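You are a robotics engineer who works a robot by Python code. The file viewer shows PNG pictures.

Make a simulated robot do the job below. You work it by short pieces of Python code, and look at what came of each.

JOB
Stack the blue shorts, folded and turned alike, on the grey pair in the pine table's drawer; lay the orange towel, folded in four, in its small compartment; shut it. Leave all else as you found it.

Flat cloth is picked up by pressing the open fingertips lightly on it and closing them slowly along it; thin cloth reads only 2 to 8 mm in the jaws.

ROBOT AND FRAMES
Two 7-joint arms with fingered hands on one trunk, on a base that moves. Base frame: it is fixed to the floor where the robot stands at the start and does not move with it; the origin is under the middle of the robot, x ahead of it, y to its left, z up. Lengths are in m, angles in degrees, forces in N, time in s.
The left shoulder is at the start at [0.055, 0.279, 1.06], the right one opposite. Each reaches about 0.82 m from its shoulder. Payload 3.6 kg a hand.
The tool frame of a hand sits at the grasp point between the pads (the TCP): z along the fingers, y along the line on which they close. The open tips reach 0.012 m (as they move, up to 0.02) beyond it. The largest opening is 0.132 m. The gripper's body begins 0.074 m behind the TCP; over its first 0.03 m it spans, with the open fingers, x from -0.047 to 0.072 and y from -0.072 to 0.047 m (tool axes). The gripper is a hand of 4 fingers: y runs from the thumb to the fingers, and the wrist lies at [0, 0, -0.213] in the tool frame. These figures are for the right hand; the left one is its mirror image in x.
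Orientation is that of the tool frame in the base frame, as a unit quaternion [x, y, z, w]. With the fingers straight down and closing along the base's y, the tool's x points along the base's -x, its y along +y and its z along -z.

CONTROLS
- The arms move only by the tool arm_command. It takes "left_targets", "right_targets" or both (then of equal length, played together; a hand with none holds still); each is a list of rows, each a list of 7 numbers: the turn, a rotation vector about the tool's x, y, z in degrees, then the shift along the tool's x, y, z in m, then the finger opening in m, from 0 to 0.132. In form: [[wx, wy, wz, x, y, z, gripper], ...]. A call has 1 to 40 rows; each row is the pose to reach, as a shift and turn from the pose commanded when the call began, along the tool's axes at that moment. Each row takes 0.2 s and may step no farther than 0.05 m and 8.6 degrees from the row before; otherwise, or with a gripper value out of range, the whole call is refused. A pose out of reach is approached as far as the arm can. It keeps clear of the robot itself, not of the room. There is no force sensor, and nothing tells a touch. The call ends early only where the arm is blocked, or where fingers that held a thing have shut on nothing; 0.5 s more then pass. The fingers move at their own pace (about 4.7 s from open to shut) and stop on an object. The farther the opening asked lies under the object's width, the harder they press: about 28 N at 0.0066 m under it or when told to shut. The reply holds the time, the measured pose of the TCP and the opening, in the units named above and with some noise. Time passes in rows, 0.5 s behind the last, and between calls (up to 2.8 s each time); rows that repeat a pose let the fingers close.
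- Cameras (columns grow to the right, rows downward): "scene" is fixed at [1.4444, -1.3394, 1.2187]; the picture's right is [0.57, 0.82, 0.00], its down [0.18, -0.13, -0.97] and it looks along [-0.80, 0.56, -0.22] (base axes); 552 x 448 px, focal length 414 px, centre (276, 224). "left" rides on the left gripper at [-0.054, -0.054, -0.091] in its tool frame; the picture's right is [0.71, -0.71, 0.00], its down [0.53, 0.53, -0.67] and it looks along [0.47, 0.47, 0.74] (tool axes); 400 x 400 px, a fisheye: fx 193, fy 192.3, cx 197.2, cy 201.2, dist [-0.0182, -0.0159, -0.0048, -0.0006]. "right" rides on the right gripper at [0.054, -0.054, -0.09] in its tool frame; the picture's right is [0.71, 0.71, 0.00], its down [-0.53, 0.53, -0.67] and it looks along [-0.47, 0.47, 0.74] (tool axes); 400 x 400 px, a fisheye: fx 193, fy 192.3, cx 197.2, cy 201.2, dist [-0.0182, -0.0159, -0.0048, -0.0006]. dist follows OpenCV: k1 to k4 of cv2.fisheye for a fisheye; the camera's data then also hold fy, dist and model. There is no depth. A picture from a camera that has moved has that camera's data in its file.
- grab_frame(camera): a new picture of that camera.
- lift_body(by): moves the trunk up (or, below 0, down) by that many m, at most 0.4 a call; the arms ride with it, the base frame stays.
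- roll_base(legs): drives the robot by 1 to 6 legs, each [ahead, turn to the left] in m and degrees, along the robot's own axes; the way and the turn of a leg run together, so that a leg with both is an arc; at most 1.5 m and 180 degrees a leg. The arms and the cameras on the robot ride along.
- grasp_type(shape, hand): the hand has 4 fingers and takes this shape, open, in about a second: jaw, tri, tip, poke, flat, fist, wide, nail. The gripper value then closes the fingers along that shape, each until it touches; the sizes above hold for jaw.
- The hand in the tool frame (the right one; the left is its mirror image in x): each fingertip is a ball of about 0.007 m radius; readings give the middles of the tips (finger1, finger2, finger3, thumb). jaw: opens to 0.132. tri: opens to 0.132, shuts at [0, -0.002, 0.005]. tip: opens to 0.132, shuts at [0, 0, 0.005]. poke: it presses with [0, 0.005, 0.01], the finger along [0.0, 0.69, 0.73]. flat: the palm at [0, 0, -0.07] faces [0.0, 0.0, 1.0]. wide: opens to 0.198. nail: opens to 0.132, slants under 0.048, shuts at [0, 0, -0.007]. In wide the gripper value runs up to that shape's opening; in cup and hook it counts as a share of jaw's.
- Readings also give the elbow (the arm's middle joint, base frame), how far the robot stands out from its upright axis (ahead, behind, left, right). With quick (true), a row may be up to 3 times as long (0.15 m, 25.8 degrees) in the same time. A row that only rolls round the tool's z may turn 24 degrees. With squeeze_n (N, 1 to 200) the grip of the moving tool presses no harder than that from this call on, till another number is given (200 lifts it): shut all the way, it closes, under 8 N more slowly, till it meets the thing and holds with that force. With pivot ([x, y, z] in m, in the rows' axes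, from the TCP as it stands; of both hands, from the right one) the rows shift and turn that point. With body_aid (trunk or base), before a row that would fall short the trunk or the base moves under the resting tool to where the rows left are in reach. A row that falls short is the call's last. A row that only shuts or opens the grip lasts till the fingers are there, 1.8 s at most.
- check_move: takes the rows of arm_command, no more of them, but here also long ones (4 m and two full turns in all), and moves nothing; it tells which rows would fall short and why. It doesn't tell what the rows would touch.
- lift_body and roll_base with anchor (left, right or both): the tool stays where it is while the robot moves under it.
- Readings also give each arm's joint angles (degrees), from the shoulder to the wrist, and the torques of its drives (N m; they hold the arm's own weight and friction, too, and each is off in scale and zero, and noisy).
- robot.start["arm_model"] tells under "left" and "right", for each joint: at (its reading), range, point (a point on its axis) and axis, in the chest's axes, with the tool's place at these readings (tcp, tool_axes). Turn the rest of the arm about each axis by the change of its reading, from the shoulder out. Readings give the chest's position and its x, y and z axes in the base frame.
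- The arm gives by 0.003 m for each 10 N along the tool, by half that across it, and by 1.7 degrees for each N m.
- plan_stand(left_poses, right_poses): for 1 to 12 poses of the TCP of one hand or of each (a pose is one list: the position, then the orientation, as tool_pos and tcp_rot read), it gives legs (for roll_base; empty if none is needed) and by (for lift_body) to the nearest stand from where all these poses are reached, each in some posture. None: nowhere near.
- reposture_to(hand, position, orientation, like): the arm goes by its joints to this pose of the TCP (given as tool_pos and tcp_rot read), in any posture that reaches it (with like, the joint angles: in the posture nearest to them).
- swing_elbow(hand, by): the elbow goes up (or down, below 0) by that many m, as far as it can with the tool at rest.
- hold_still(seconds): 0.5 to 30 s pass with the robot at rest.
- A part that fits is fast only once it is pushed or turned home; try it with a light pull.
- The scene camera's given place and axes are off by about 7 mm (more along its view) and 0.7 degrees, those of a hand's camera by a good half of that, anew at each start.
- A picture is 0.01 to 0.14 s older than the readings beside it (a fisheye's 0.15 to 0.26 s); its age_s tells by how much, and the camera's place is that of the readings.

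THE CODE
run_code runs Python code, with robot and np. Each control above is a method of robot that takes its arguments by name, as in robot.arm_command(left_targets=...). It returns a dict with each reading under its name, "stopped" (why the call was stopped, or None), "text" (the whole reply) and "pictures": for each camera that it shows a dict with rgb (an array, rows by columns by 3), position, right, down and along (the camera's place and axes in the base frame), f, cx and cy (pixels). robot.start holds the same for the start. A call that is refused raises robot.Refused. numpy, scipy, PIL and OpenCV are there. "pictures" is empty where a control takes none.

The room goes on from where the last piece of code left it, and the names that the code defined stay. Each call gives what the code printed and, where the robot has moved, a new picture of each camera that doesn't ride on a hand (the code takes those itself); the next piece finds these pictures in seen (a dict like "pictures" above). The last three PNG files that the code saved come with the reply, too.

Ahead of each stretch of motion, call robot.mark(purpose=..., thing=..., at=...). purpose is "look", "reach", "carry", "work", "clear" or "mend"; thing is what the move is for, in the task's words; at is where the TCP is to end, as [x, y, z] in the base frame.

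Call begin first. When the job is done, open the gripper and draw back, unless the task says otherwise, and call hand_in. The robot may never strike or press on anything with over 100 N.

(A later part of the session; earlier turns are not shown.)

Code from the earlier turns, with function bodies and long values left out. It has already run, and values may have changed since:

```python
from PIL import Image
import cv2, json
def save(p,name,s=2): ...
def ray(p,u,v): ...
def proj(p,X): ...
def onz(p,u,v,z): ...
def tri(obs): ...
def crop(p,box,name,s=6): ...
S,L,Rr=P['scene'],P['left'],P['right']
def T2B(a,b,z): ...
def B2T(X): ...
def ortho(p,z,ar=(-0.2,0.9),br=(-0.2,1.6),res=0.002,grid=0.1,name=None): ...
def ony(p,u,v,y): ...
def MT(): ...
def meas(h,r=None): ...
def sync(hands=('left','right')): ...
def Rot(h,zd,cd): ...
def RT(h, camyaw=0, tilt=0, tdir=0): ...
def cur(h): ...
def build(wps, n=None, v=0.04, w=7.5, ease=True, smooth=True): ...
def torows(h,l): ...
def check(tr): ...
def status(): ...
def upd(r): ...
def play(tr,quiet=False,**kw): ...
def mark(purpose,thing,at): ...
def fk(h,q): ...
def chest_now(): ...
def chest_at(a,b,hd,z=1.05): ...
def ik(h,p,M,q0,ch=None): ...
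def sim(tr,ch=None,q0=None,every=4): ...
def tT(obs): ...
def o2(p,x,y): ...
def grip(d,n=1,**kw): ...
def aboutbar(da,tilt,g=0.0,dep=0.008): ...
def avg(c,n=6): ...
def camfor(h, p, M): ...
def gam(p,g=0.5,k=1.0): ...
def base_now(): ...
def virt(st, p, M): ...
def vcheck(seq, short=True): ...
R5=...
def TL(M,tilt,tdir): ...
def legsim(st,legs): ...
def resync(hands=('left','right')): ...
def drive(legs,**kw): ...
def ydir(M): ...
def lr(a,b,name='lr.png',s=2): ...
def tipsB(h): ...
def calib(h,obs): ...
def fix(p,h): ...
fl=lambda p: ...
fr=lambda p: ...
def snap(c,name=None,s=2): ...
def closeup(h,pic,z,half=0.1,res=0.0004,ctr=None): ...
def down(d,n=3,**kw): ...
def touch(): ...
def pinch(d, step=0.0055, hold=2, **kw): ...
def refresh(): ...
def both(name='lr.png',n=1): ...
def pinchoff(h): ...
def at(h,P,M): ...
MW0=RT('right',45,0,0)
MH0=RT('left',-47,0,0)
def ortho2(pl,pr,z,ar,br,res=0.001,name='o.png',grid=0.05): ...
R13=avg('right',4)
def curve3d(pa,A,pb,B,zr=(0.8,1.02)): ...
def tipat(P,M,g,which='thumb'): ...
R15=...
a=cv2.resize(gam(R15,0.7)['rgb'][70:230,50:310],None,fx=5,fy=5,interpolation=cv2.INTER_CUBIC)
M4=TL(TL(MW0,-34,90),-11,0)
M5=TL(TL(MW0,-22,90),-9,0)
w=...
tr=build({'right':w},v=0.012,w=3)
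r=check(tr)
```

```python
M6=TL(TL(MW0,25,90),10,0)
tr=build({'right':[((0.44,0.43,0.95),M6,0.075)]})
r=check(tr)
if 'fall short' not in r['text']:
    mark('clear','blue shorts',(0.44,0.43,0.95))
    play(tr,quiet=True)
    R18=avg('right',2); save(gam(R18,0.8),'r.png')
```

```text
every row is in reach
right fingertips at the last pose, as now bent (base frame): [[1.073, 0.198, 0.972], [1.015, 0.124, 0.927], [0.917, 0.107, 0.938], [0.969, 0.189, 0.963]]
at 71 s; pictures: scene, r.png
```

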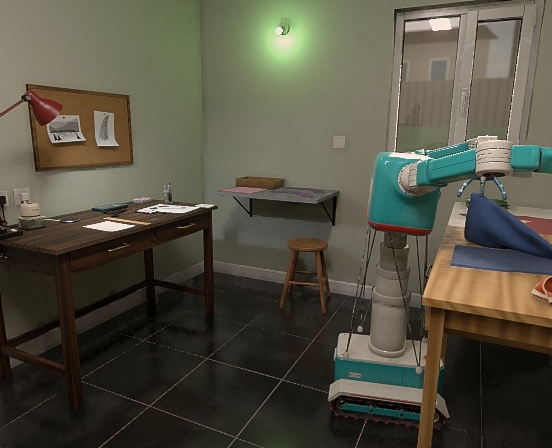

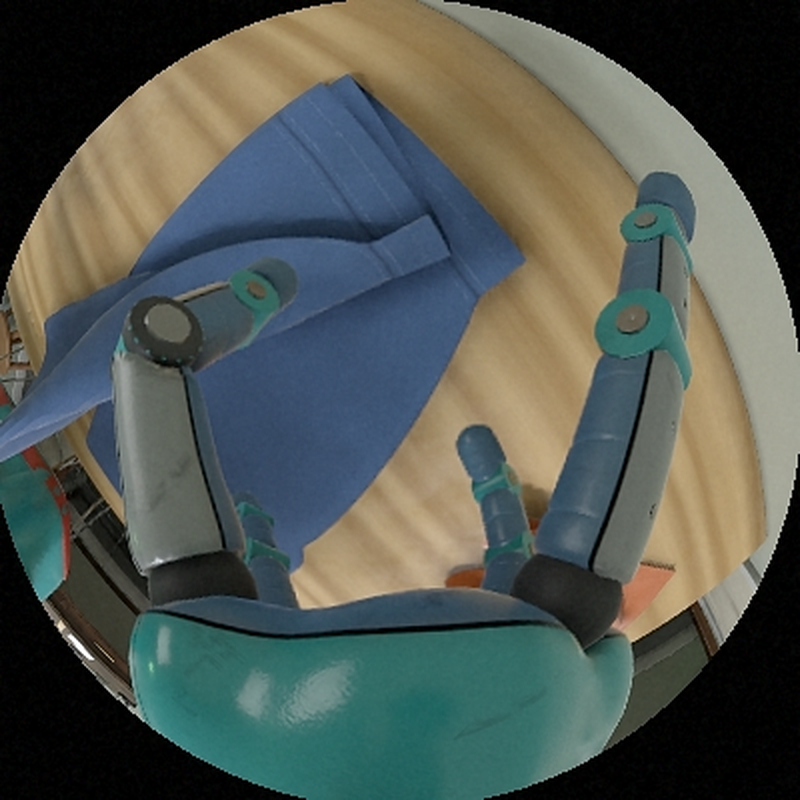

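```python
ST3=(-0.238,0.795,-42)
vcheck([(ST3,{'left':(cur('left')[0],cur('left')[1])}),(ST3,{'left':at('left',(0.09,0.48,0.93),TL(MH0,20,-90))}),(ST3,{'left':at('left',(0.085,0.385,0.83),TL(MH0,10,-90))})])
mark('work','blue shorts',(0.085,0.39,0.83))
drive([(-0.045,-55)],anchor='left')
L19,R19=both(n=2)
```

```text
every row is in reach
STOPPED: stopped in leg 1: the robot was blocked (the scanner: something stands in the base's way); the commanded pose is now the measured one
clock: 73.7
left_tool_pos: [0.6134, 0.1565, 0.9952]
left_tcp_rot: [-0.238, 0.932, -0.263, 0.076]
left_finger_gap: 0.0025
left_shape: tip
left_fingertips: [[-0.076, 0.0004, 0.0039], [-0.0001, -0.0031, 0.0053], [0.0758, 0.0, 0.0044], [0.0004, -0.0127, 0.0043]]
left_joint angles: [111.1, 17.4, -68.3, 97.2, -74.8, 60.0, 0.0]
left_joint torques: [13.34, 5.41, 7.37, -0.96, 0.02, -0.44, -0.06]
left_elbow: [0.3918, 0.4909, 1.1609]
right_tool_pos: [0.9931, 0.1428, 0.9501]
right_tcp_rot: [0.936, 0.266, 0.028, -0.229]
right_finger_gap: 0.0751
right_shape: tip
right_fingertips: [[0.0933, -0.0002, -0.0059], [0.0001, 0.0437, 0.005], [-0.0906, -0.0009, -0.004], [0.0002, -0.0447, 0.0051]]
right_joint angles: [94.4, 85.0, -91.1, 74.3, -51.7, 69.8, -75.7]
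right_joint torques: [14.26, 3.81, 4.5, -1.7, 0.42, -0.16, 0.09]
right_elbow: [0.802, -0.156, 1.149]
trunk travel left (down, up): [-0.327, 0.349]
robot
left T [0.1146 0.6252 0.9952] err [0. 0. 0.] rerr 0.0 gap 0.0025 q [111.1, 17.4, -68.3, 97.2, -74.8, 60.0, 0.0] elb [0.0941 1.0259 1.1609]
right T [0.4345 0.4201 0.9501] err [0. 0. 0.] rerr 0.0 gap 0.0751 q [94.4, 85.0, -91.1, 74.3, -51.7, 69.8, -75.7] elb [0.1179 0.2602 1.149 ]
base [-0.2002  0.7468] hd 12.7 chest [-0.1859  0.7446  1.0495] t 73.7
at 74 s; pictures: scene, lr.png
```

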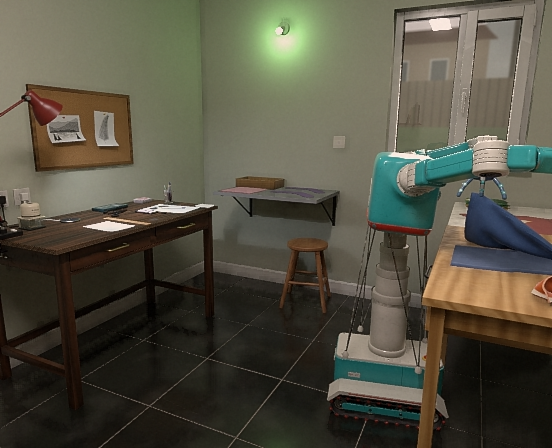

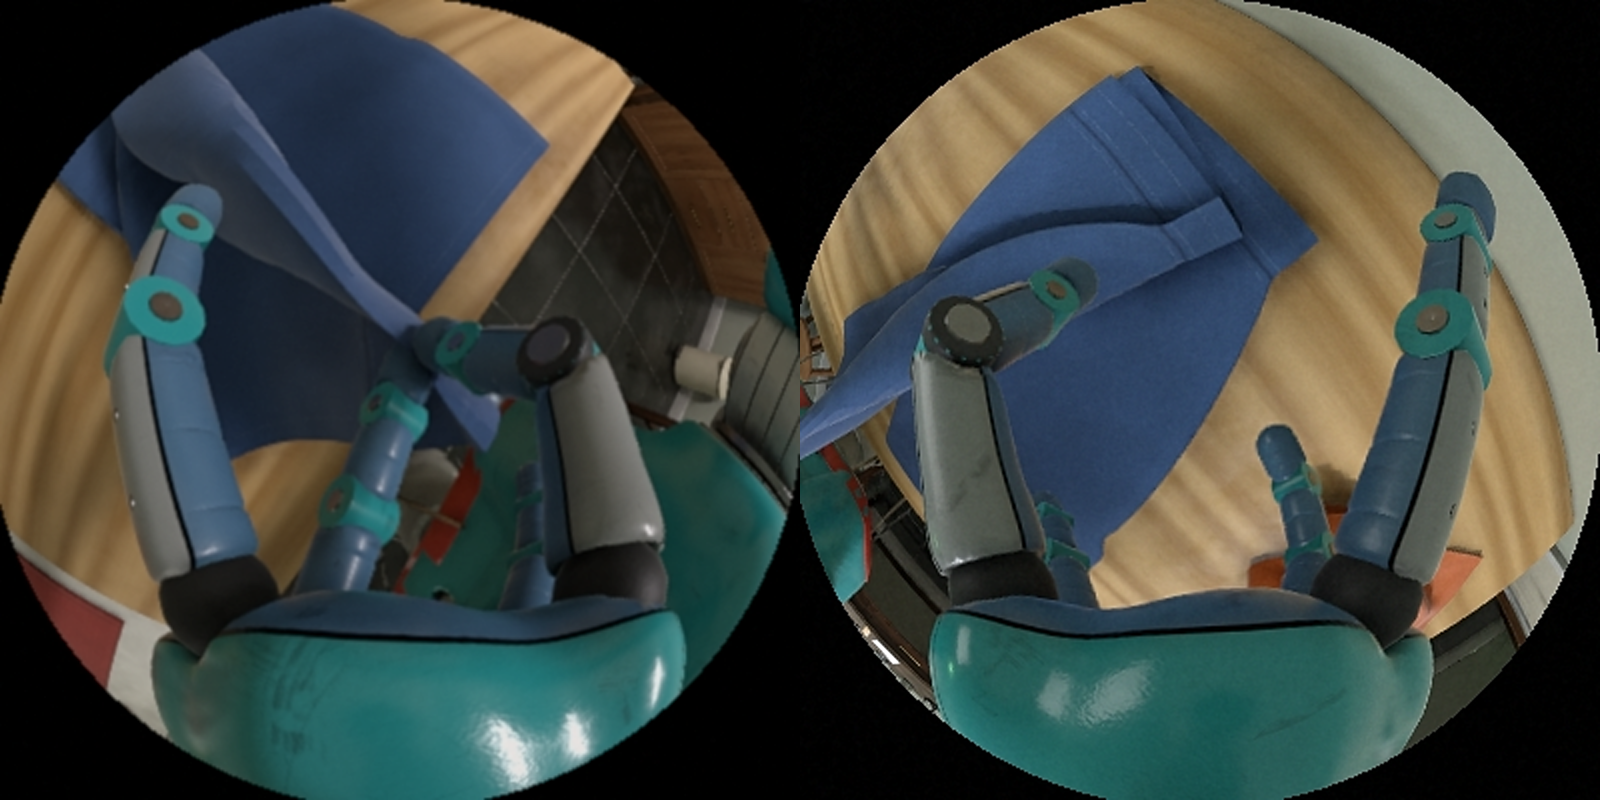

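```python
print('leg foot',B2T(onz(*o2(fr(R5),459,353),0)),B2T(onz(*o2(fr(Rr),553,263),0)),B2T(onz(*o2(fr(Rr),243,189),0)),B2T(onz(*o2(fr(R5),305,113),0)))
LEGS=[(0.02,0.065,0.915,0.965),(0.02,0.065,0.02,0.07),(0.58,0.625,0.02,0.07),(0.02,0.065,1.01,1.06)]
def legpath(st,legs,d=0.05,n=20):
    a,b,h=st; out=[(a,b,h)]
    ia,ib=a+d*np.cos(np.radians(h)),b+d*np.sin(np.radians(h))
    for s,t in legs:
        for k in range(n):
            hm=np.radians(h+t/n/2); ia+=s/n*np.cos(hm); ib+=s/n*np.sin(hm); h+=t/n
            out.append((ia-d*np.cos(np.radians(h)),ib-d*np.sin(np.radians(h)),h))
    return np.array(out)
def clear(path):
    m=[]
    for a,b,h in path:
        c,s=np.cos(np.radians(h)),np.sin(np.radians(h)); dm=9
        for a0,a1,b0,b1 in LEGS:
            for pa in (a0,a1):
                for pb in (b0,b1):
                    x=(pa-a)*c+(pb-b)*s; y=-(pa-a)*s+(pb-b)*c
                    dm=min(dm,np.hypot(max(abs(x)-0.26,0),max(abs(y)-0.225,0)))
        cab=max(a+0.16*c-0.13*s,a+0.11*c+0.15*s)
        m.append((dm,cab))
    return np.round(np.array(m),3)
for legs in ([(-0.13,-8),(0.0,-20),(0.085,-10)],[(-0.14,-5),(0.10,-34)],[(-0.15,-18),(0.105,-20)]):
    pth=legpath(base_now(),legs); print(legs,pth[-1],clear(pth)[::5].T)
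ST3=(-0.24,0.735,-26)
for t in (10,25):
  vcheck([((-0.34,0.735,0),{'left':(cur('left')[0],cur('left')[1])}),(ST3,{'left':(cur('left')[0],cur('left')[1])}),(ST3,{'left':at('left',(0.09,0.48,0.93),TL(MH0,25,-90))}),(ST3,{'left':at('left',(0.085,0.385,0.83),TL(MH0,t,-90))})])
```

```text
leg foot [0.0265 0.9192 0.    ] [0.0177 0.9452 0.    ] [0.0202 0.052  0.    ] [0.017  0.0407 0.    ]
[(-0.13, -8), (0.0, -20), (0.085, -10)] [ -0.2454   0.7301 -25.3   ] [[ 0.     0.02   0.048  0.076  0.103  0.089  0.072  0.053  0.041  0.035
   0.043  0.05   0.056]
 [-0.06  -0.096 -0.126 -0.153 -0.181 -0.169 -0.158 -0.148 -0.139 -0.115
  -0.091 -0.068 -0.045]]
[(-0.14, -5), (0.1, -34)] [ -0.2368   0.7393 -26.3   ] [[ 0.     0.024  0.057  0.089  0.121  0.072  0.016  0.026  0.046]
 [-0.06  -0.097 -0.134 -0.166 -0.198 -0.152 -0.11  -0.071 -0.036]]
[(-0.15, -18), (0.105, -20)] [ -0.245   0.742 -25.3  ] [[ 0.     0.02   0.046  0.07   0.091  0.049  0.016  0.032  0.045]
 [-0.06  -0.098 -0.124 -0.151 -0.179 -0.143 -0.109 -0.076 -0.045]]
every row is in reach
every row is in reach
at 74 s; pictures: scene
```

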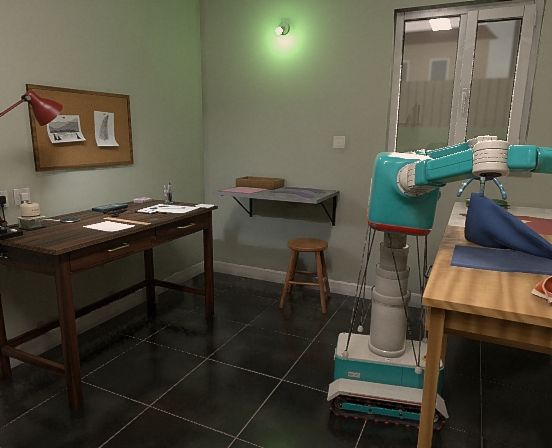

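```python
legs=[(-0.135,-3),(0.0,-36),(0.088,0)]
pth=legpath(base_now(),legs); print(pth[-1],clear(pth)[::5].T)
drive(legs,anchor='left')
L19,R19=both(n=2)
```

```text
[ -0.2498   0.7148 -26.3   ] [[ 0.     0.024  0.056  0.088  0.12   0.096  0.064  0.048  0.074  0.074
   0.074  0.074  0.074]
 [-0.06  -0.095 -0.129 -0.164 -0.197 -0.175 -0.156 -0.14  -0.128 -0.108
  -0.088 -0.068 -0.049]]
left T [0.1103 0.625  0.9964] err [0. 0. 0.] rerr 0.0 gap 0.0025 q [101.5, 67.8, -67.5, 135.1, -81.6, 60.7, 28.7] elb [0.2168 1.007  1.173 ]
right T [0.0304 0.0265 0.9509] err [0. 0. 0.] rerr 0.0 gap 0.0752 q [91.1, 85.2, -88.1, 68.0, -51.1, 73.7, -81.2] elb [-0.3001  0.131   1.143 ]
base [-0.2429  0.7062] hd -26.6 chest [-0.2291  0.7002  1.0502] t 85.1
at 86 s; pictures: scene, lr.png
```

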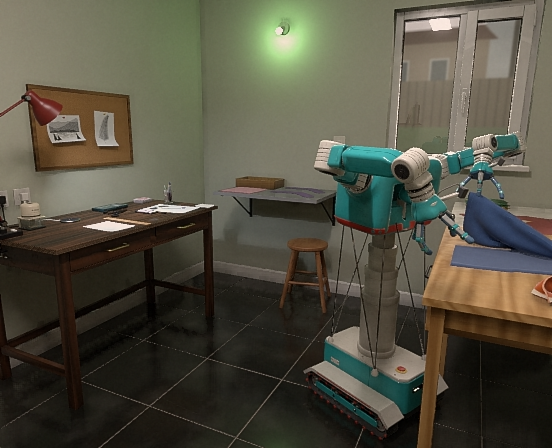

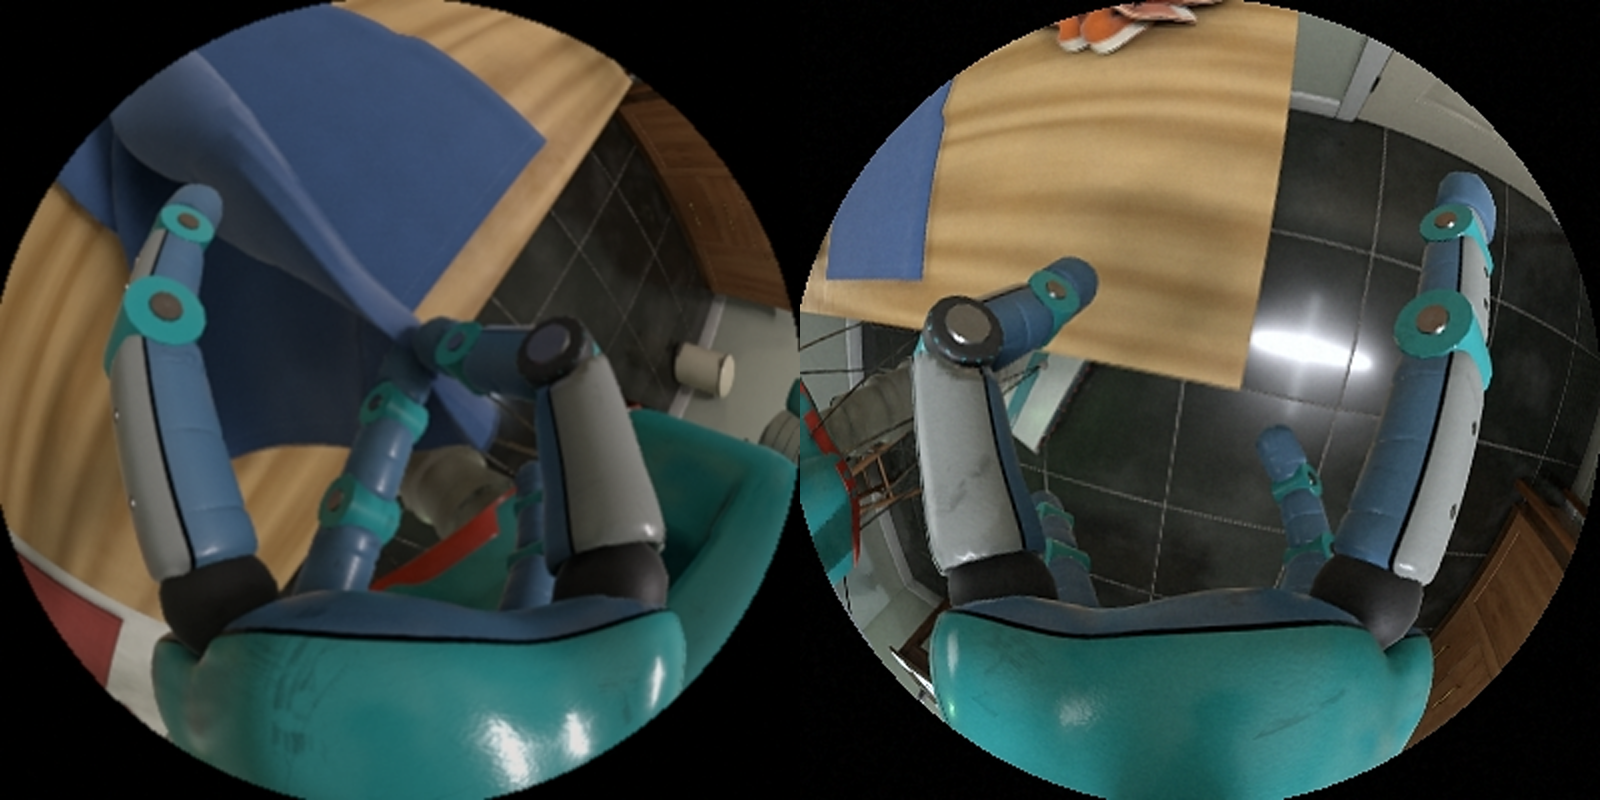

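```python
w=[at('left',(0.10,0.54,0.995),TL(MH0,28,-90)),at('left',(0.09,0.455,0.945),TL(MH0,18,-90)),at('left',(0.085,0.40,0.845),TL(MH0,5,-90))]
tr=build({'left':w},v=0.022)
r=check(tr)
if 'fall short' not in r['text']:
    play(tr)
    L20,R20=both(n=2)
    S20=avg('scene',3); crop(S20,(430,190,552,300),'a.png',8)
```

```text
every row is in reach
left fingertips at the last pose, as now bent (base frame): [[0.765, -0.008, 0.846], [0.7, -0.047, 0.844], [0.632, -0.08, 0.845], [0.705, -0.055, 0.846]]
left T [0.0863 0.4101 0.8498] err [ 0.0008  0.0006 -0.0001] rerr 0.1 gap 0.0026 q [105.5, 8.0, -84.5, 70.8, -80.1, 75.4, 17.2] elb [0.1499 0.7071 1.1081]
right T [0.031  0.0267 0.9505] err [ 0.0006  0.0002 -0.0004] rerr 0.2 gap 0.0752 q [91.0, 85.2, -87.9, 68.0, -51.3, 73.8, -81.0] elb [-0.3001  0.131   1.143 ]
base [-0.2429  0.7062] hd -26.6 chest [-0.2287  0.7001  1.0504] t 90.9
at 91 s; pictures: scene, lr.png, a.png
```

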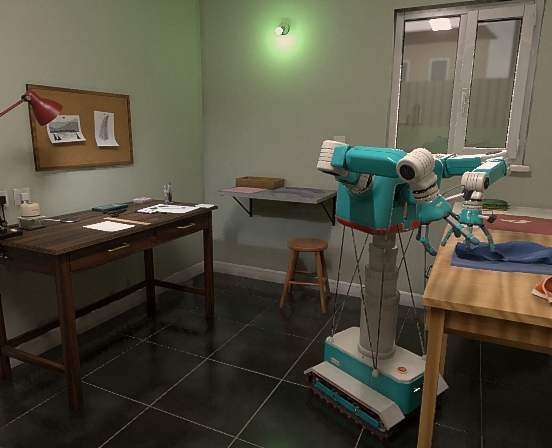

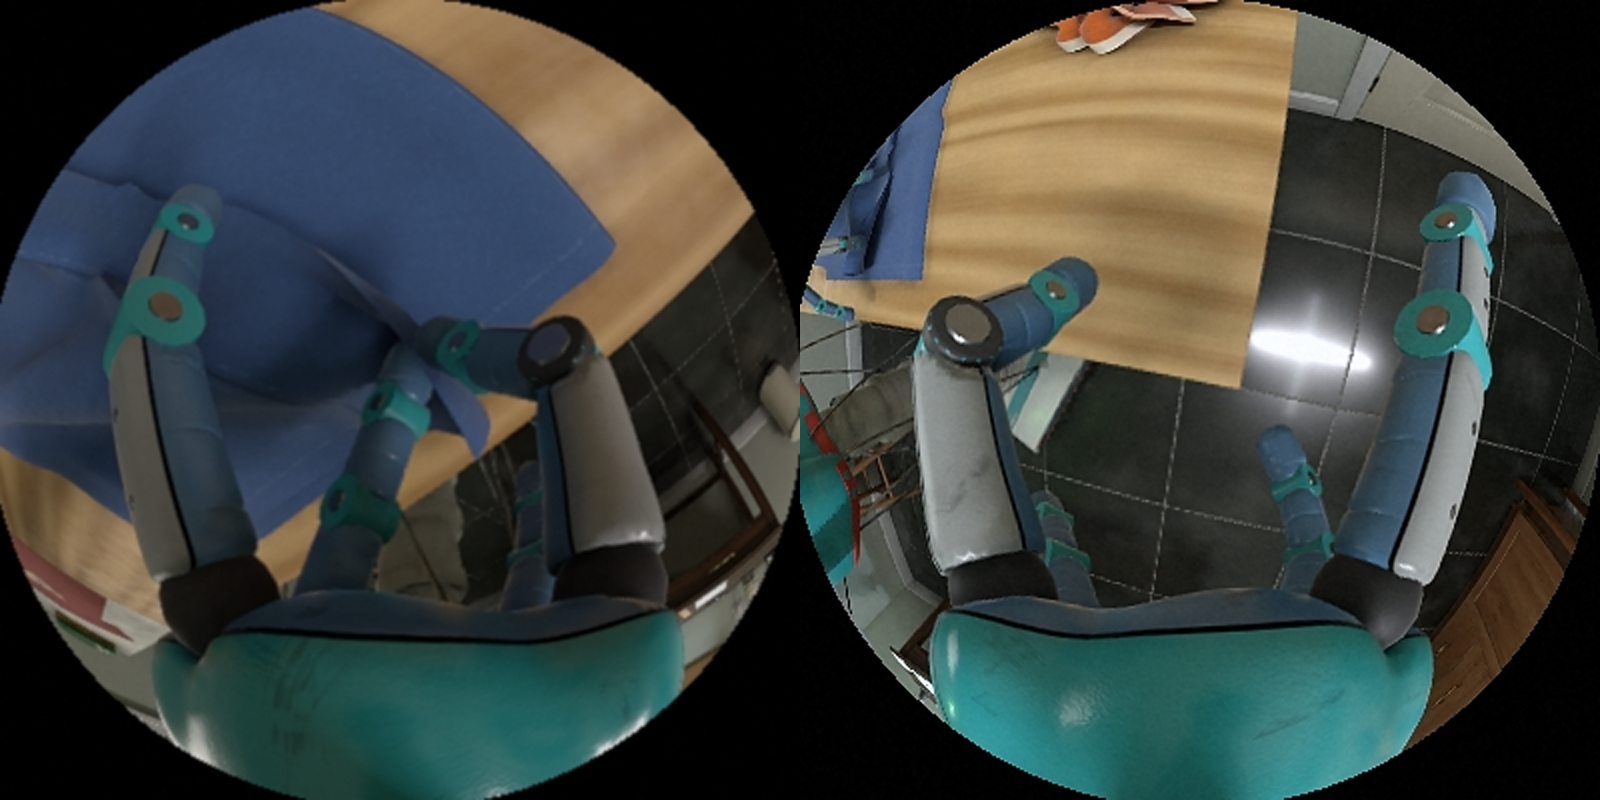

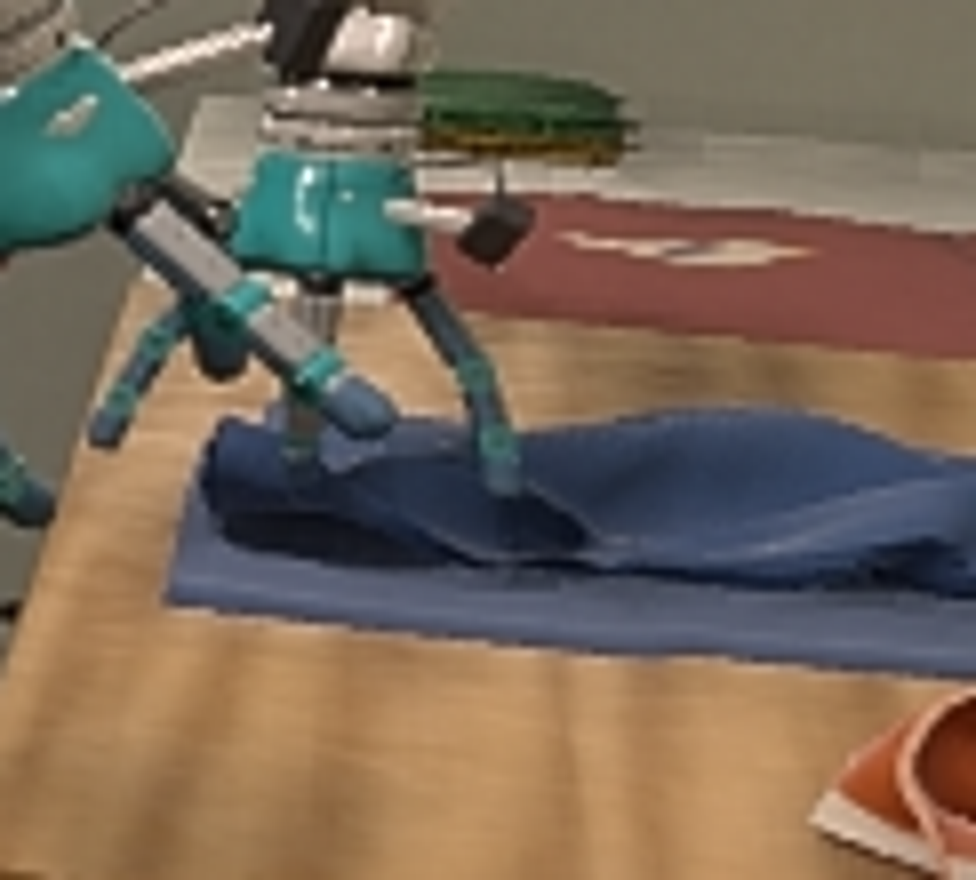

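```python
p,Mx,_=cur('left')
mark('clear','blue shorts',(0.20,0.53,1.0))
l=[(p+[0,0,-0.004*min(i,2)],Mx,0.008*i) for i in range(1,7)]
play({'left':l},quiet=True)
Mlook=RT('left',-45,40,-45)
play(build({'left':[(p+[0,0,0.04],Mx,0.07),((0.20,0.53,1.0),Mlook,0.10)]},v=0.03))
L21=avg('left',4); save(gam(L21,0.75),'l.png')
ortho(gam(L21,0.75),0.81,ar=(-0.05,0.6),br=(0.25,0.8),res=0.0007,grid=0.05,name='o.png')
S21=avg('scene',3); crop(S21,(430,190,552,300),'a.png',8)
```

```text
left T [0.2004 0.5301 0.9993] err [ 0.0004  0.0001 -0.0007] rerr 0.3 gap 0.0982 q [115.6, 48.1, -85.7, 118.4, -107.6, 68.7, 39.2] elb [0.2075 0.8927 1.2161]
right T [0.0306 0.0268 0.9505] err [ 0.0002  0.0003 -0.0004] rerr 0.2 gap 0.0752 q [90.9, 85.2, -87.9, 68.0, -51.3, 73.7, -81.0] elb [-0.3001  0.131   1.143 ]
base [-0.2429  0.7062] hd -26.6 chest [-0.2289  0.7005  1.0508] t 95.7
at 96 s; pictures: scene, l.png, o.png, a.png
```

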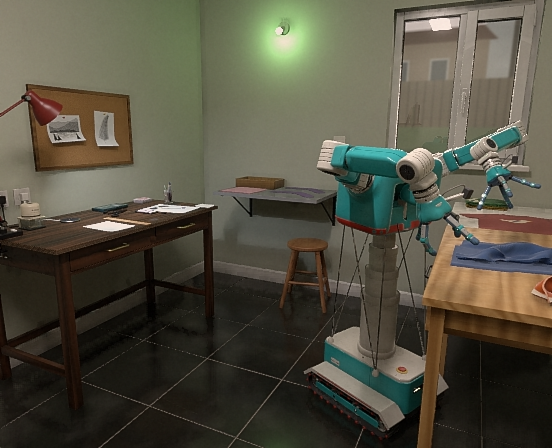

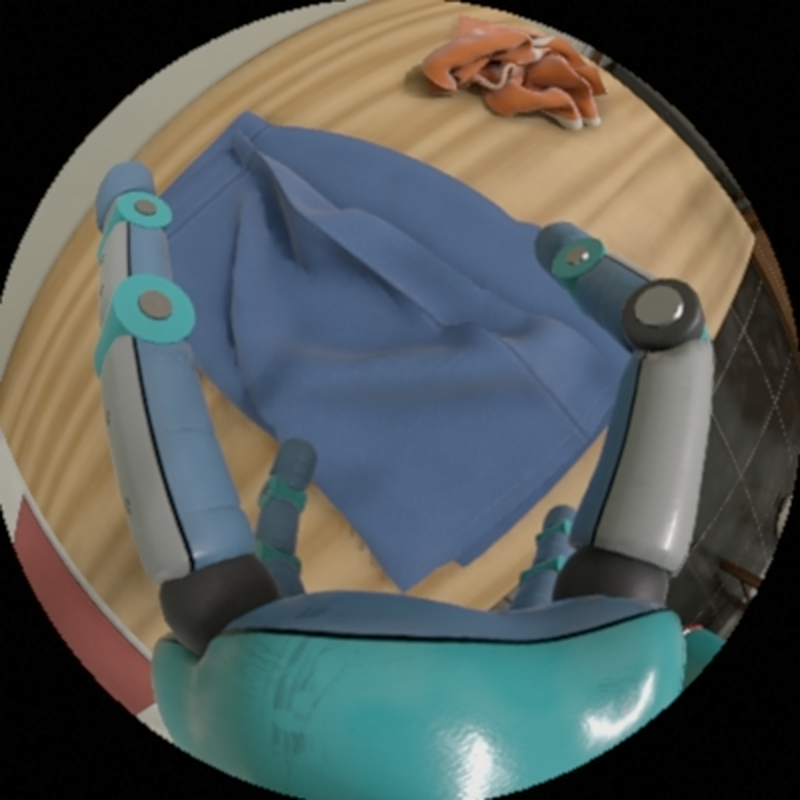

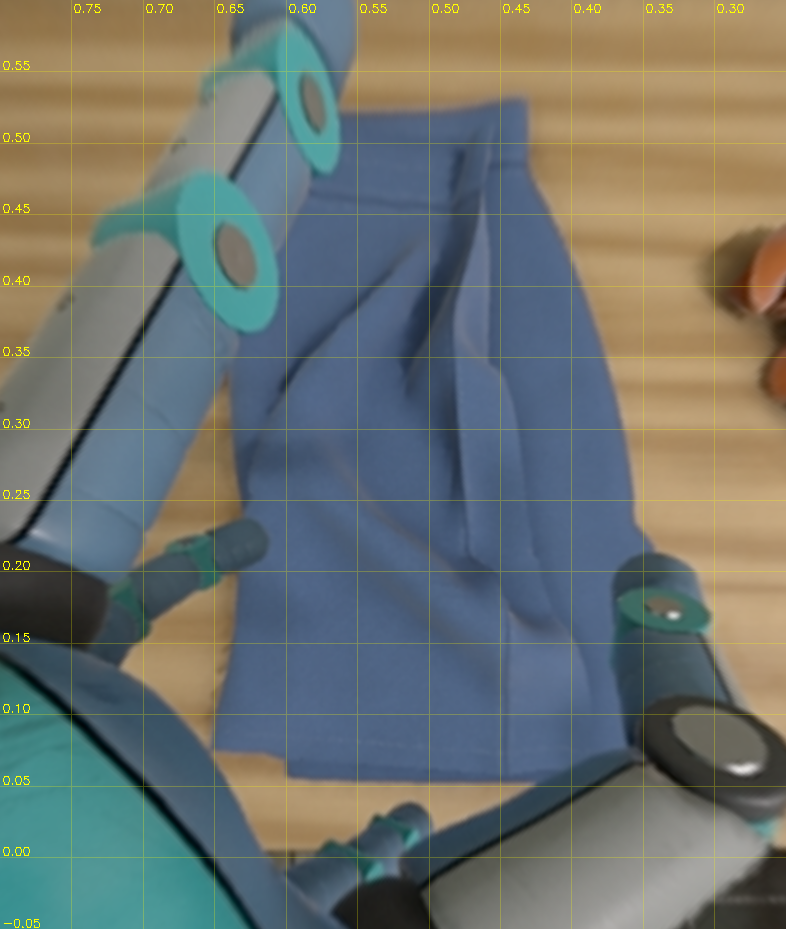

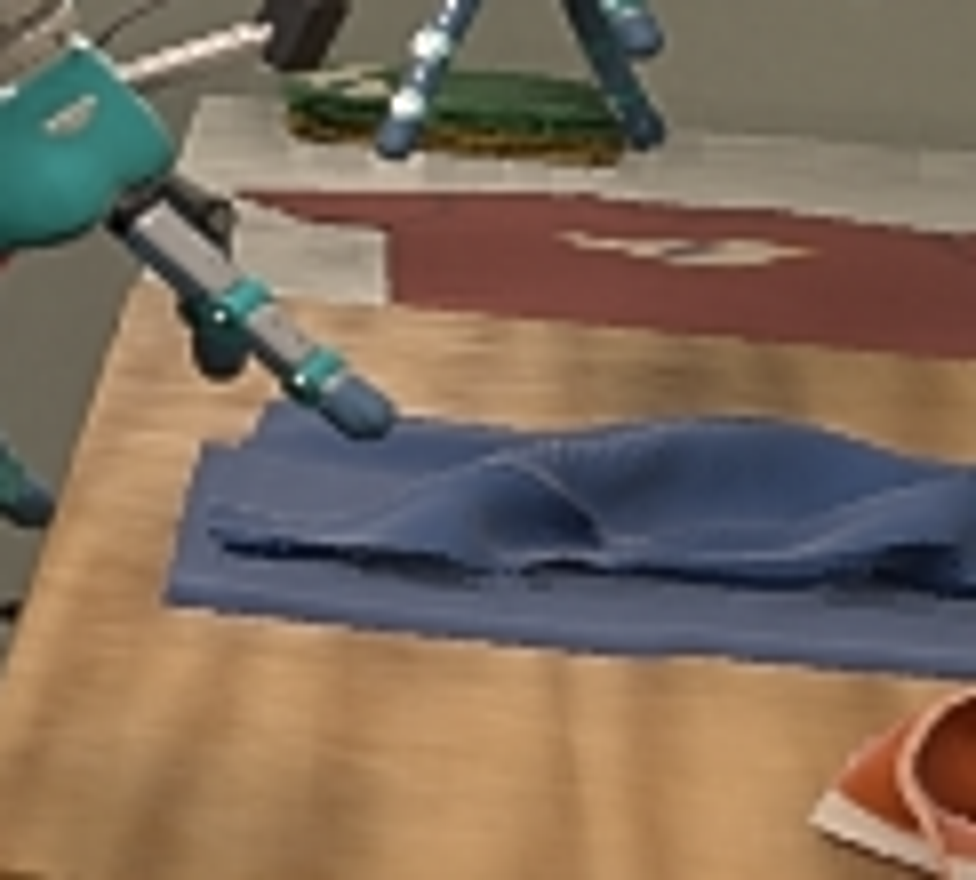

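```python
MR2=RT('right',-135,0,0)
tr=build({'right':[((0.05,0.28,0.95),RT('right',-80,5,0),0.07),((0.085,0.44,0.90),MR2,0.06)]})
sim(tr,every=6); r=check(tr)
if 'fall short' not in r['text']:
    mark('mend','blue shorts',(0.085,0.44,0.90))
    play(tr)
    R22=avg('right',4); save(gam(R22,0.75),'r.png')
    ortho2(gam(L21,.75),gam(R22,.75),0.81,(-0.0,0.56),(0.28,0.7),res=0.0007)
```

```text
right 0 [0.03  0.035 0.951] [ 91.  86. -88.  71. -52.  72. -76.] e 0.0 0.0 elb [-0.3   0.13  1.15]
right 6 [0.037 0.158 0.951] [104.  88. -94. 103. -71.  68.   1.] e 0.0 0.0 elb [-0.31  0.14  1.17]
right 12 [0.051 0.285 0.95 ] [113.  72. -98. 111. -70.  75.  67.] e 0.0 0.0 elb [-0.23  0.17  1.21]
right 18 [0.078 0.413 0.912] [ 118.   50. -102.  109.  -67.   68.  129.] e 0.0 0.0 elb [-0.13  0.23  1.22]
right 20 [0.085 0.44  0.9  ] [ 118.   44. -103.  107.  -66.   66.  140.] e 0.0 0.0 elb [-0.11  0.25  1.22]
every row is in reach
right fingertips at the last pose, as now bent (base frame): [[0.602, -0.066, 0.906], [0.66, 0.02, 0.894], [0.76, 0.028, 0.904], [0.705, -0.056, 0.893]]
left T [0.2001 0.5297 0.9995] err [ 0.0001 -0.0003 -0.0005] rerr 0.2 gap 0.0991 q [115.8, 48.0, -85.6, 118.3, -107.3, 68.9, 39.2] elb [0.207 0.892 1.216]
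right T [0.0855 0.4403 0.8999] err [ 0.0005  0.0003 -0.0001] rerr 0.2 gap 0.0618 q [118.9, 44.6, -102.9, 107.5, -65.6, 65.9, 140.0] elb [-0.1087  0.2526  1.2211]
base [-0.2429  0.7062] hd -26.6 chest [-0.2284  0.7001  1.0501] t 100.3
at 100 s; pictures: scene, r.png, o.png
```

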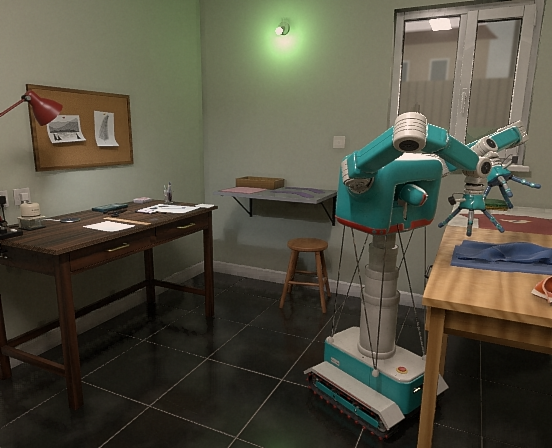

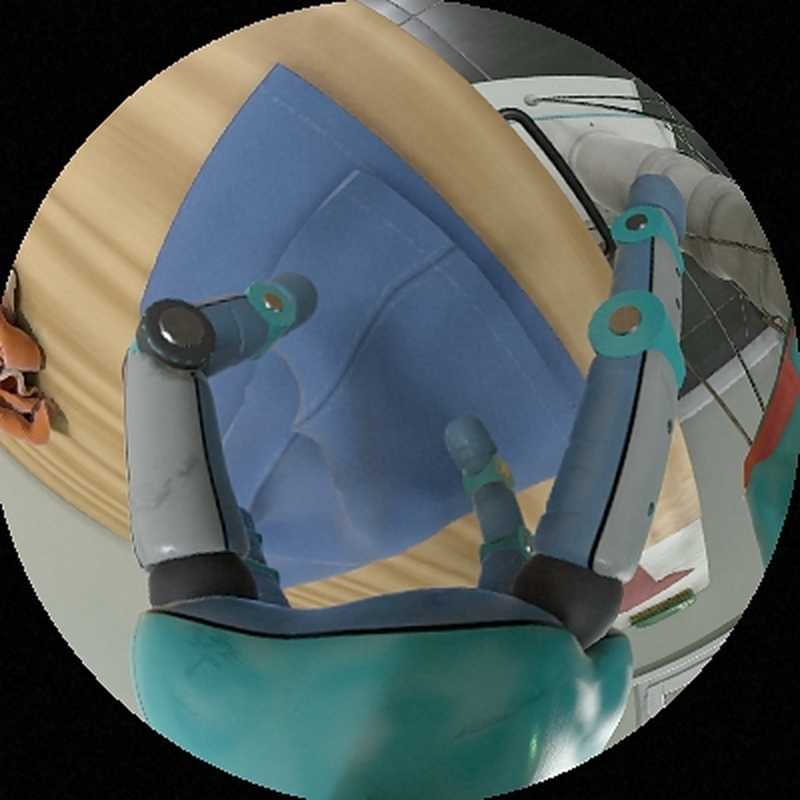

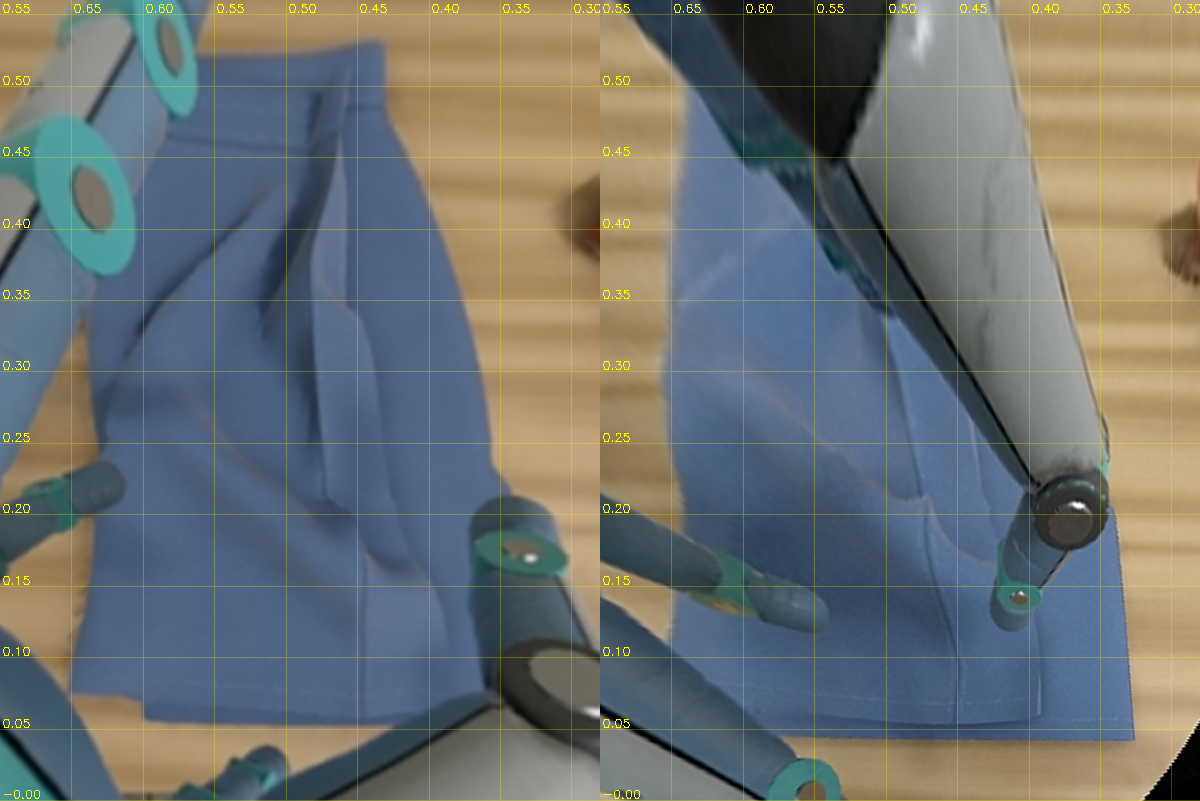

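```python
sR=[(455,243),(400,285),(365,335),(335,385),(297,428),(275,470),(252,508)]
sL=[(585,437),(540,380),(500,338),(470,325),(443,328),(400,290),(350,252),(305,218),(280,185),(262,155),(245,135)]
curve3d(R22,sR,L21,sL,zr=(0.79,0.9))
tT([o2(R22,455,243),o2(L21,585,437)]); tT([o2(R22,297,428),o2(L21,443,328)])
a=cv2.resize(gam(L21,0.7)['rgb'][50:190,100:270],None,fx=7,fy=7,interpolation=cv2.INTER_CUBIC); Image.fromarray(a).save('a.png')
for x,y in [(350,252),(305,218),(280,185),(262,155)]:
    print((x,y),[np.round(B2T(onz(*o2(L21,x,y),z))[:2],3) for z in (0.815,0.83,0.845)])
```

```text
(455, 243) [0.054 0.452 0.806] res 4.5
(400, 285) [0.088 0.448 0.812] res 0.2
(365, 335) [0.115 0.45  0.826] res 0.4
(335, 385) [0.14  0.454 0.84 ] res 0.3
(297, 428) [0.175 0.456 0.845] res 0.3
(275, 470) [0.24  0.478 0.827] res 0.2
(252, 508) [0.281 0.484 0.84 ] res 0.1
[0.0567 0.4491 0.8048] [[np.float64(-4.0), np.float64(-0.2)], [np.float64(0.1), np.float64(2.3)]]
[0.2117 0.473  0.8078] [[np.float64(-0.2), np.float64(-0.0)], [np.float64(-0.1), np.float64(0.2)]]
(350, 252) [array([0.308, 0.481]), array([0.303, 0.484]), array([0.297, 0.486])]
(305, 218) [array([0.361, 0.484]), array([0.353, 0.487]), array([0.344, 0.489])]
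(280, 185) [array([0.407, 0.476]), array([0.396, 0.479]), array([0.385, 0.482])]
(262, 155) [array([0.452, 0.464]), array([0.439, 0.468]), array([0.426, 0.471])]
at 100 s; pictures: a.png
```

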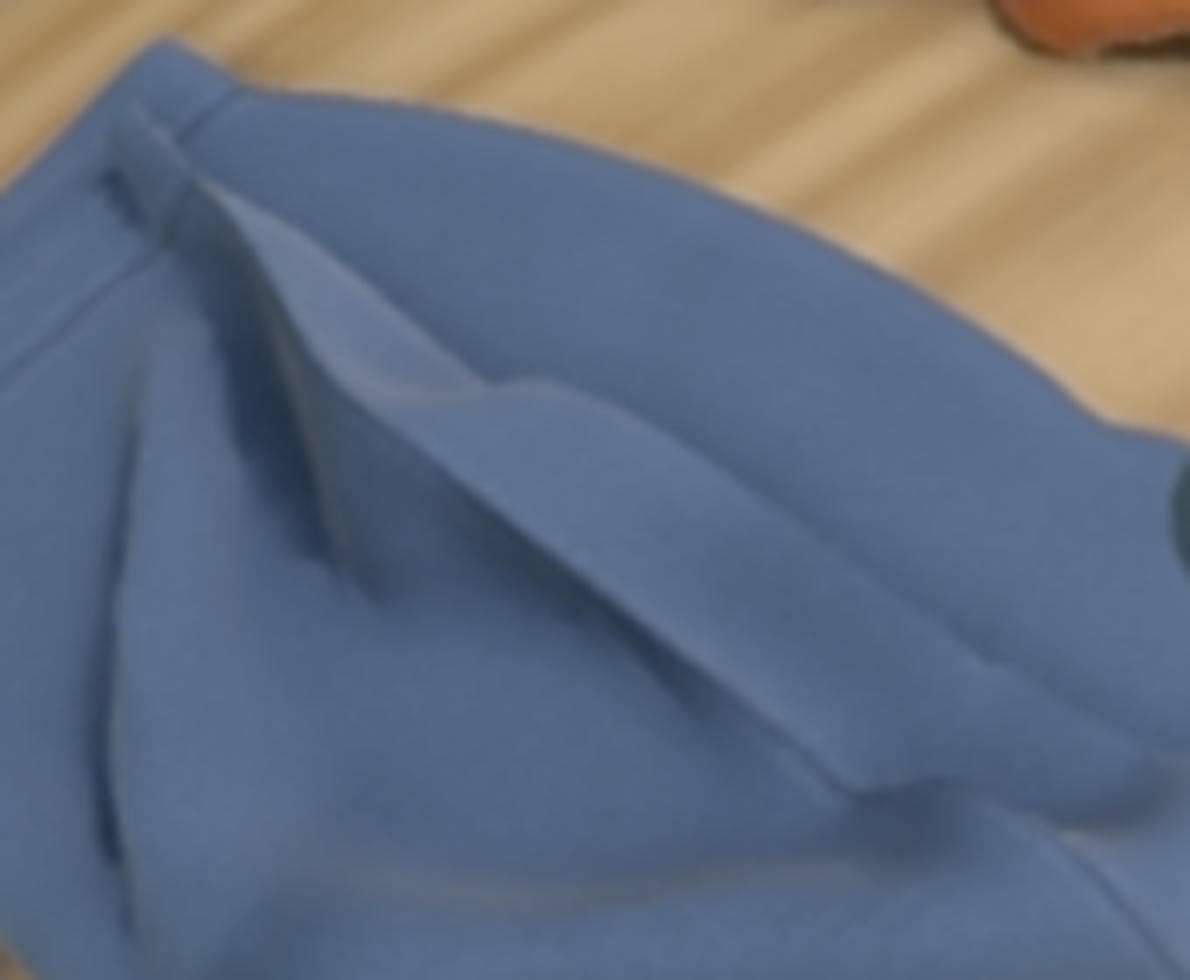

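```python
ML2=TL(TL(RT('left',-45,0,0),8,0),8,-90)
PL=np.array([0.342,0.488,0.823]); PR=np.array([0.09,0.449,0.8185])
tr=build({'left':[(PL+[0,0.005,0.06],ML2,0.055),(PL,)],'right':[(PR+[0,0,0.04],MR2,0.055),(PR,)]},v=0.025)
sim(tr,every=6); r=check(tr)
if 'fall short' not in r['text']:
    mark('mend','blue shorts',PL)
    play(tr,quiet=True); touch()
    L23,R23=both(n=2)
```

```text
left 0 [0.212 0.527 0.997] [ 115.   48.  -86.  115. -106.   68.   36.] e 0.0 0.0 elb [0.21 0.89 1.21]
left 6 [0.334 0.498 0.914] [103.  33. -86.  69. -85.  71.  -6.] e 0.0 0.0 elb [0.22 0.82 1.14]
left 11 [0.342 0.488 0.823] [ 96.  23. -88.  53. -84.  70. -13.] e 0.0 0.0 elb [0.21 0.78 1.08]
right 0 [0.085 0.441 0.9  ] [ 119.   44. -103.  107.  -66.   66.  140.] e 0.0 0.0 elb [-0.11  0.25  1.22]
right 6 [0.09  0.449 0.872] [ 117.   41. -104.  107.  -68.   63.  142.] e 0.0 0.0 elb [-0.09  0.26  1.21]
right 11 [0.09  0.449 0.818] [ 112.   38. -108.  106.  -74.   58.  145.] e 0.0 0.0 elb [-0.08  0.26  1.18]
every row is in reach
left fingertips at the last pose, as now bent (base frame): [[0.957, 0.203, 0.842], [0.852, 0.202, 0.81], [0.797, 0.105, 0.818], [0.909, 0.106, 0.826]]
right fingertips at the last pose, as now bent (base frame): [[0.604, -0.054, 0.823], [0.663, 0.024, 0.813], [0.765, 0.041, 0.827], [0.701, -0.039, 0.813]]
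left z 0.8220 err [ 0.8  0.2 -1. ] rerr 0.3 gap 0.0553 tips [[-0.0962, 0.0, -0.0101], [-0.0006, 0.0343, 0.0051], [0.0939, -0.0001, -0.0075], [-0.0003, -0.034, 0.0043]] tq [18.09, 4.87, 5.45, -1.27, -0.05, -0.19, -0.11]
right z 0.8186 err [ 0.1 -0.2  0.1] rerr 0.2 gap 0.055 tips [[0.0946, 0.0003, -0.008], [0.0, 0.0339, 0.0049], [-0.0927, 0.0002, -0.0073], [0.0, -0.0349, 0.0057]] tq [16.84, 5.4, 4.03, -1.02, 0.14, 0.05, 0.07]
at 103 s; pictures: scene, lr.png
```

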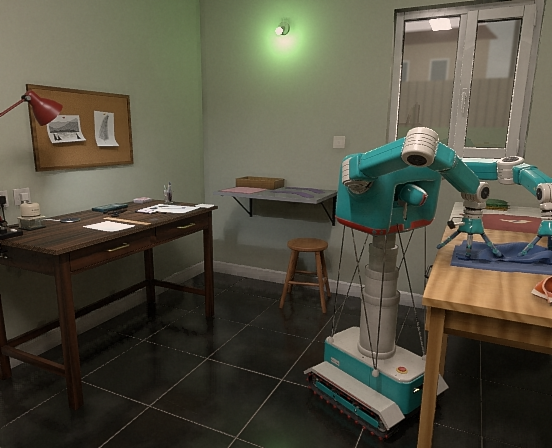

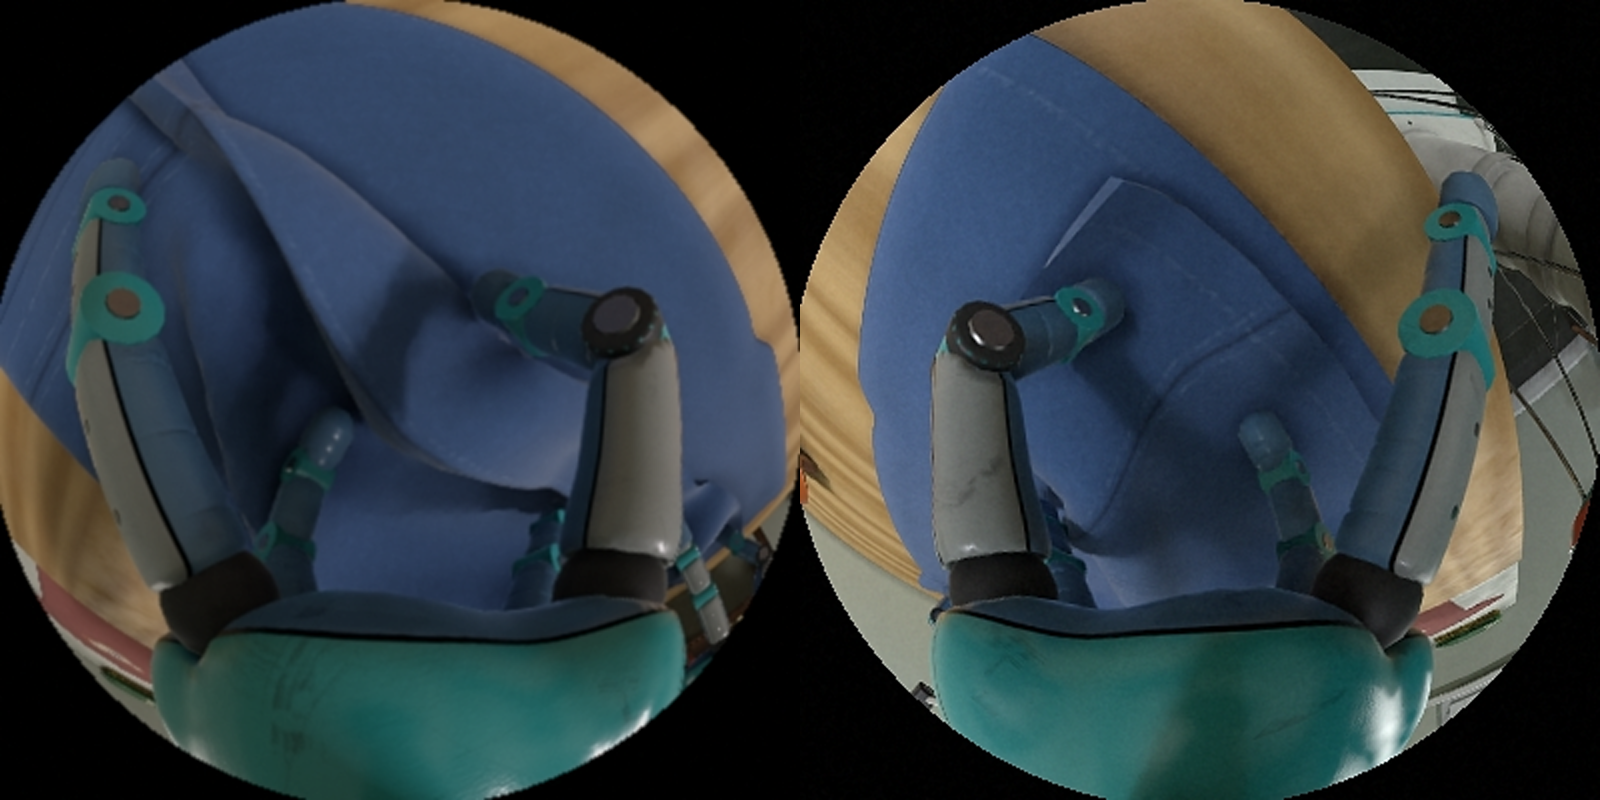

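```python
def pinch(d,step=0.0055,hold=3,drop=None,**kw):
    g0=max(cur(h)[2] for h in d); n=int(np.ceil(g0/step)); tr={}
    for h,sh in d.items():
        p,Mx,g=cur(h); l=[]
        if drop: p=p-[0,0,drop.get(h,0)]; l.append((p,Mx,g))
        for i in range(1,n+1):
            gi=g*(1-i/n); gi=0 if gi<0.008 else gi
            l.append((p+np.array(sh)*i/n,Mx,gi))
        l+= [(p+np.array(sh),Mx,0)]*hold
        tr[h]=l
    play(tr,quiet=True,**kw); touch()
pinch({'left':(0,0,-0.001),'right':(0,0,0)},drop={'right':0.0022})
L24,R24=both(n=3)
```

```text
left z 0.8222 err [ 0.6 -0.   0.2] rerr 0.3 gap 0.0124 tips [[-0.084, -0.0001, -0.0002], [-0.0001, 0.0055, 0.0009], [0.0783, -0.0006, 0.0019], [0.0001, -0.0068, 0.0024]] tq [17.79, 5.03, 4.96, -1.52, -0.23, -0.08, -0.14]
right z 0.8167 err [ 0.3 -0.3  0.4] rerr 0.3 gap 0.0108 tips [[0.0794, -0.0003, 0.002], [0.0, 0.0051, 0.0005], [-0.0764, 0.0005, 0.0038], [-0.0001, -0.008, 0.0029]] tq [15.99, 4.99, 3.14, -1.4, 0.27, 0.14, 0.07]
at 110 s; pictures: scene, lr.png
```

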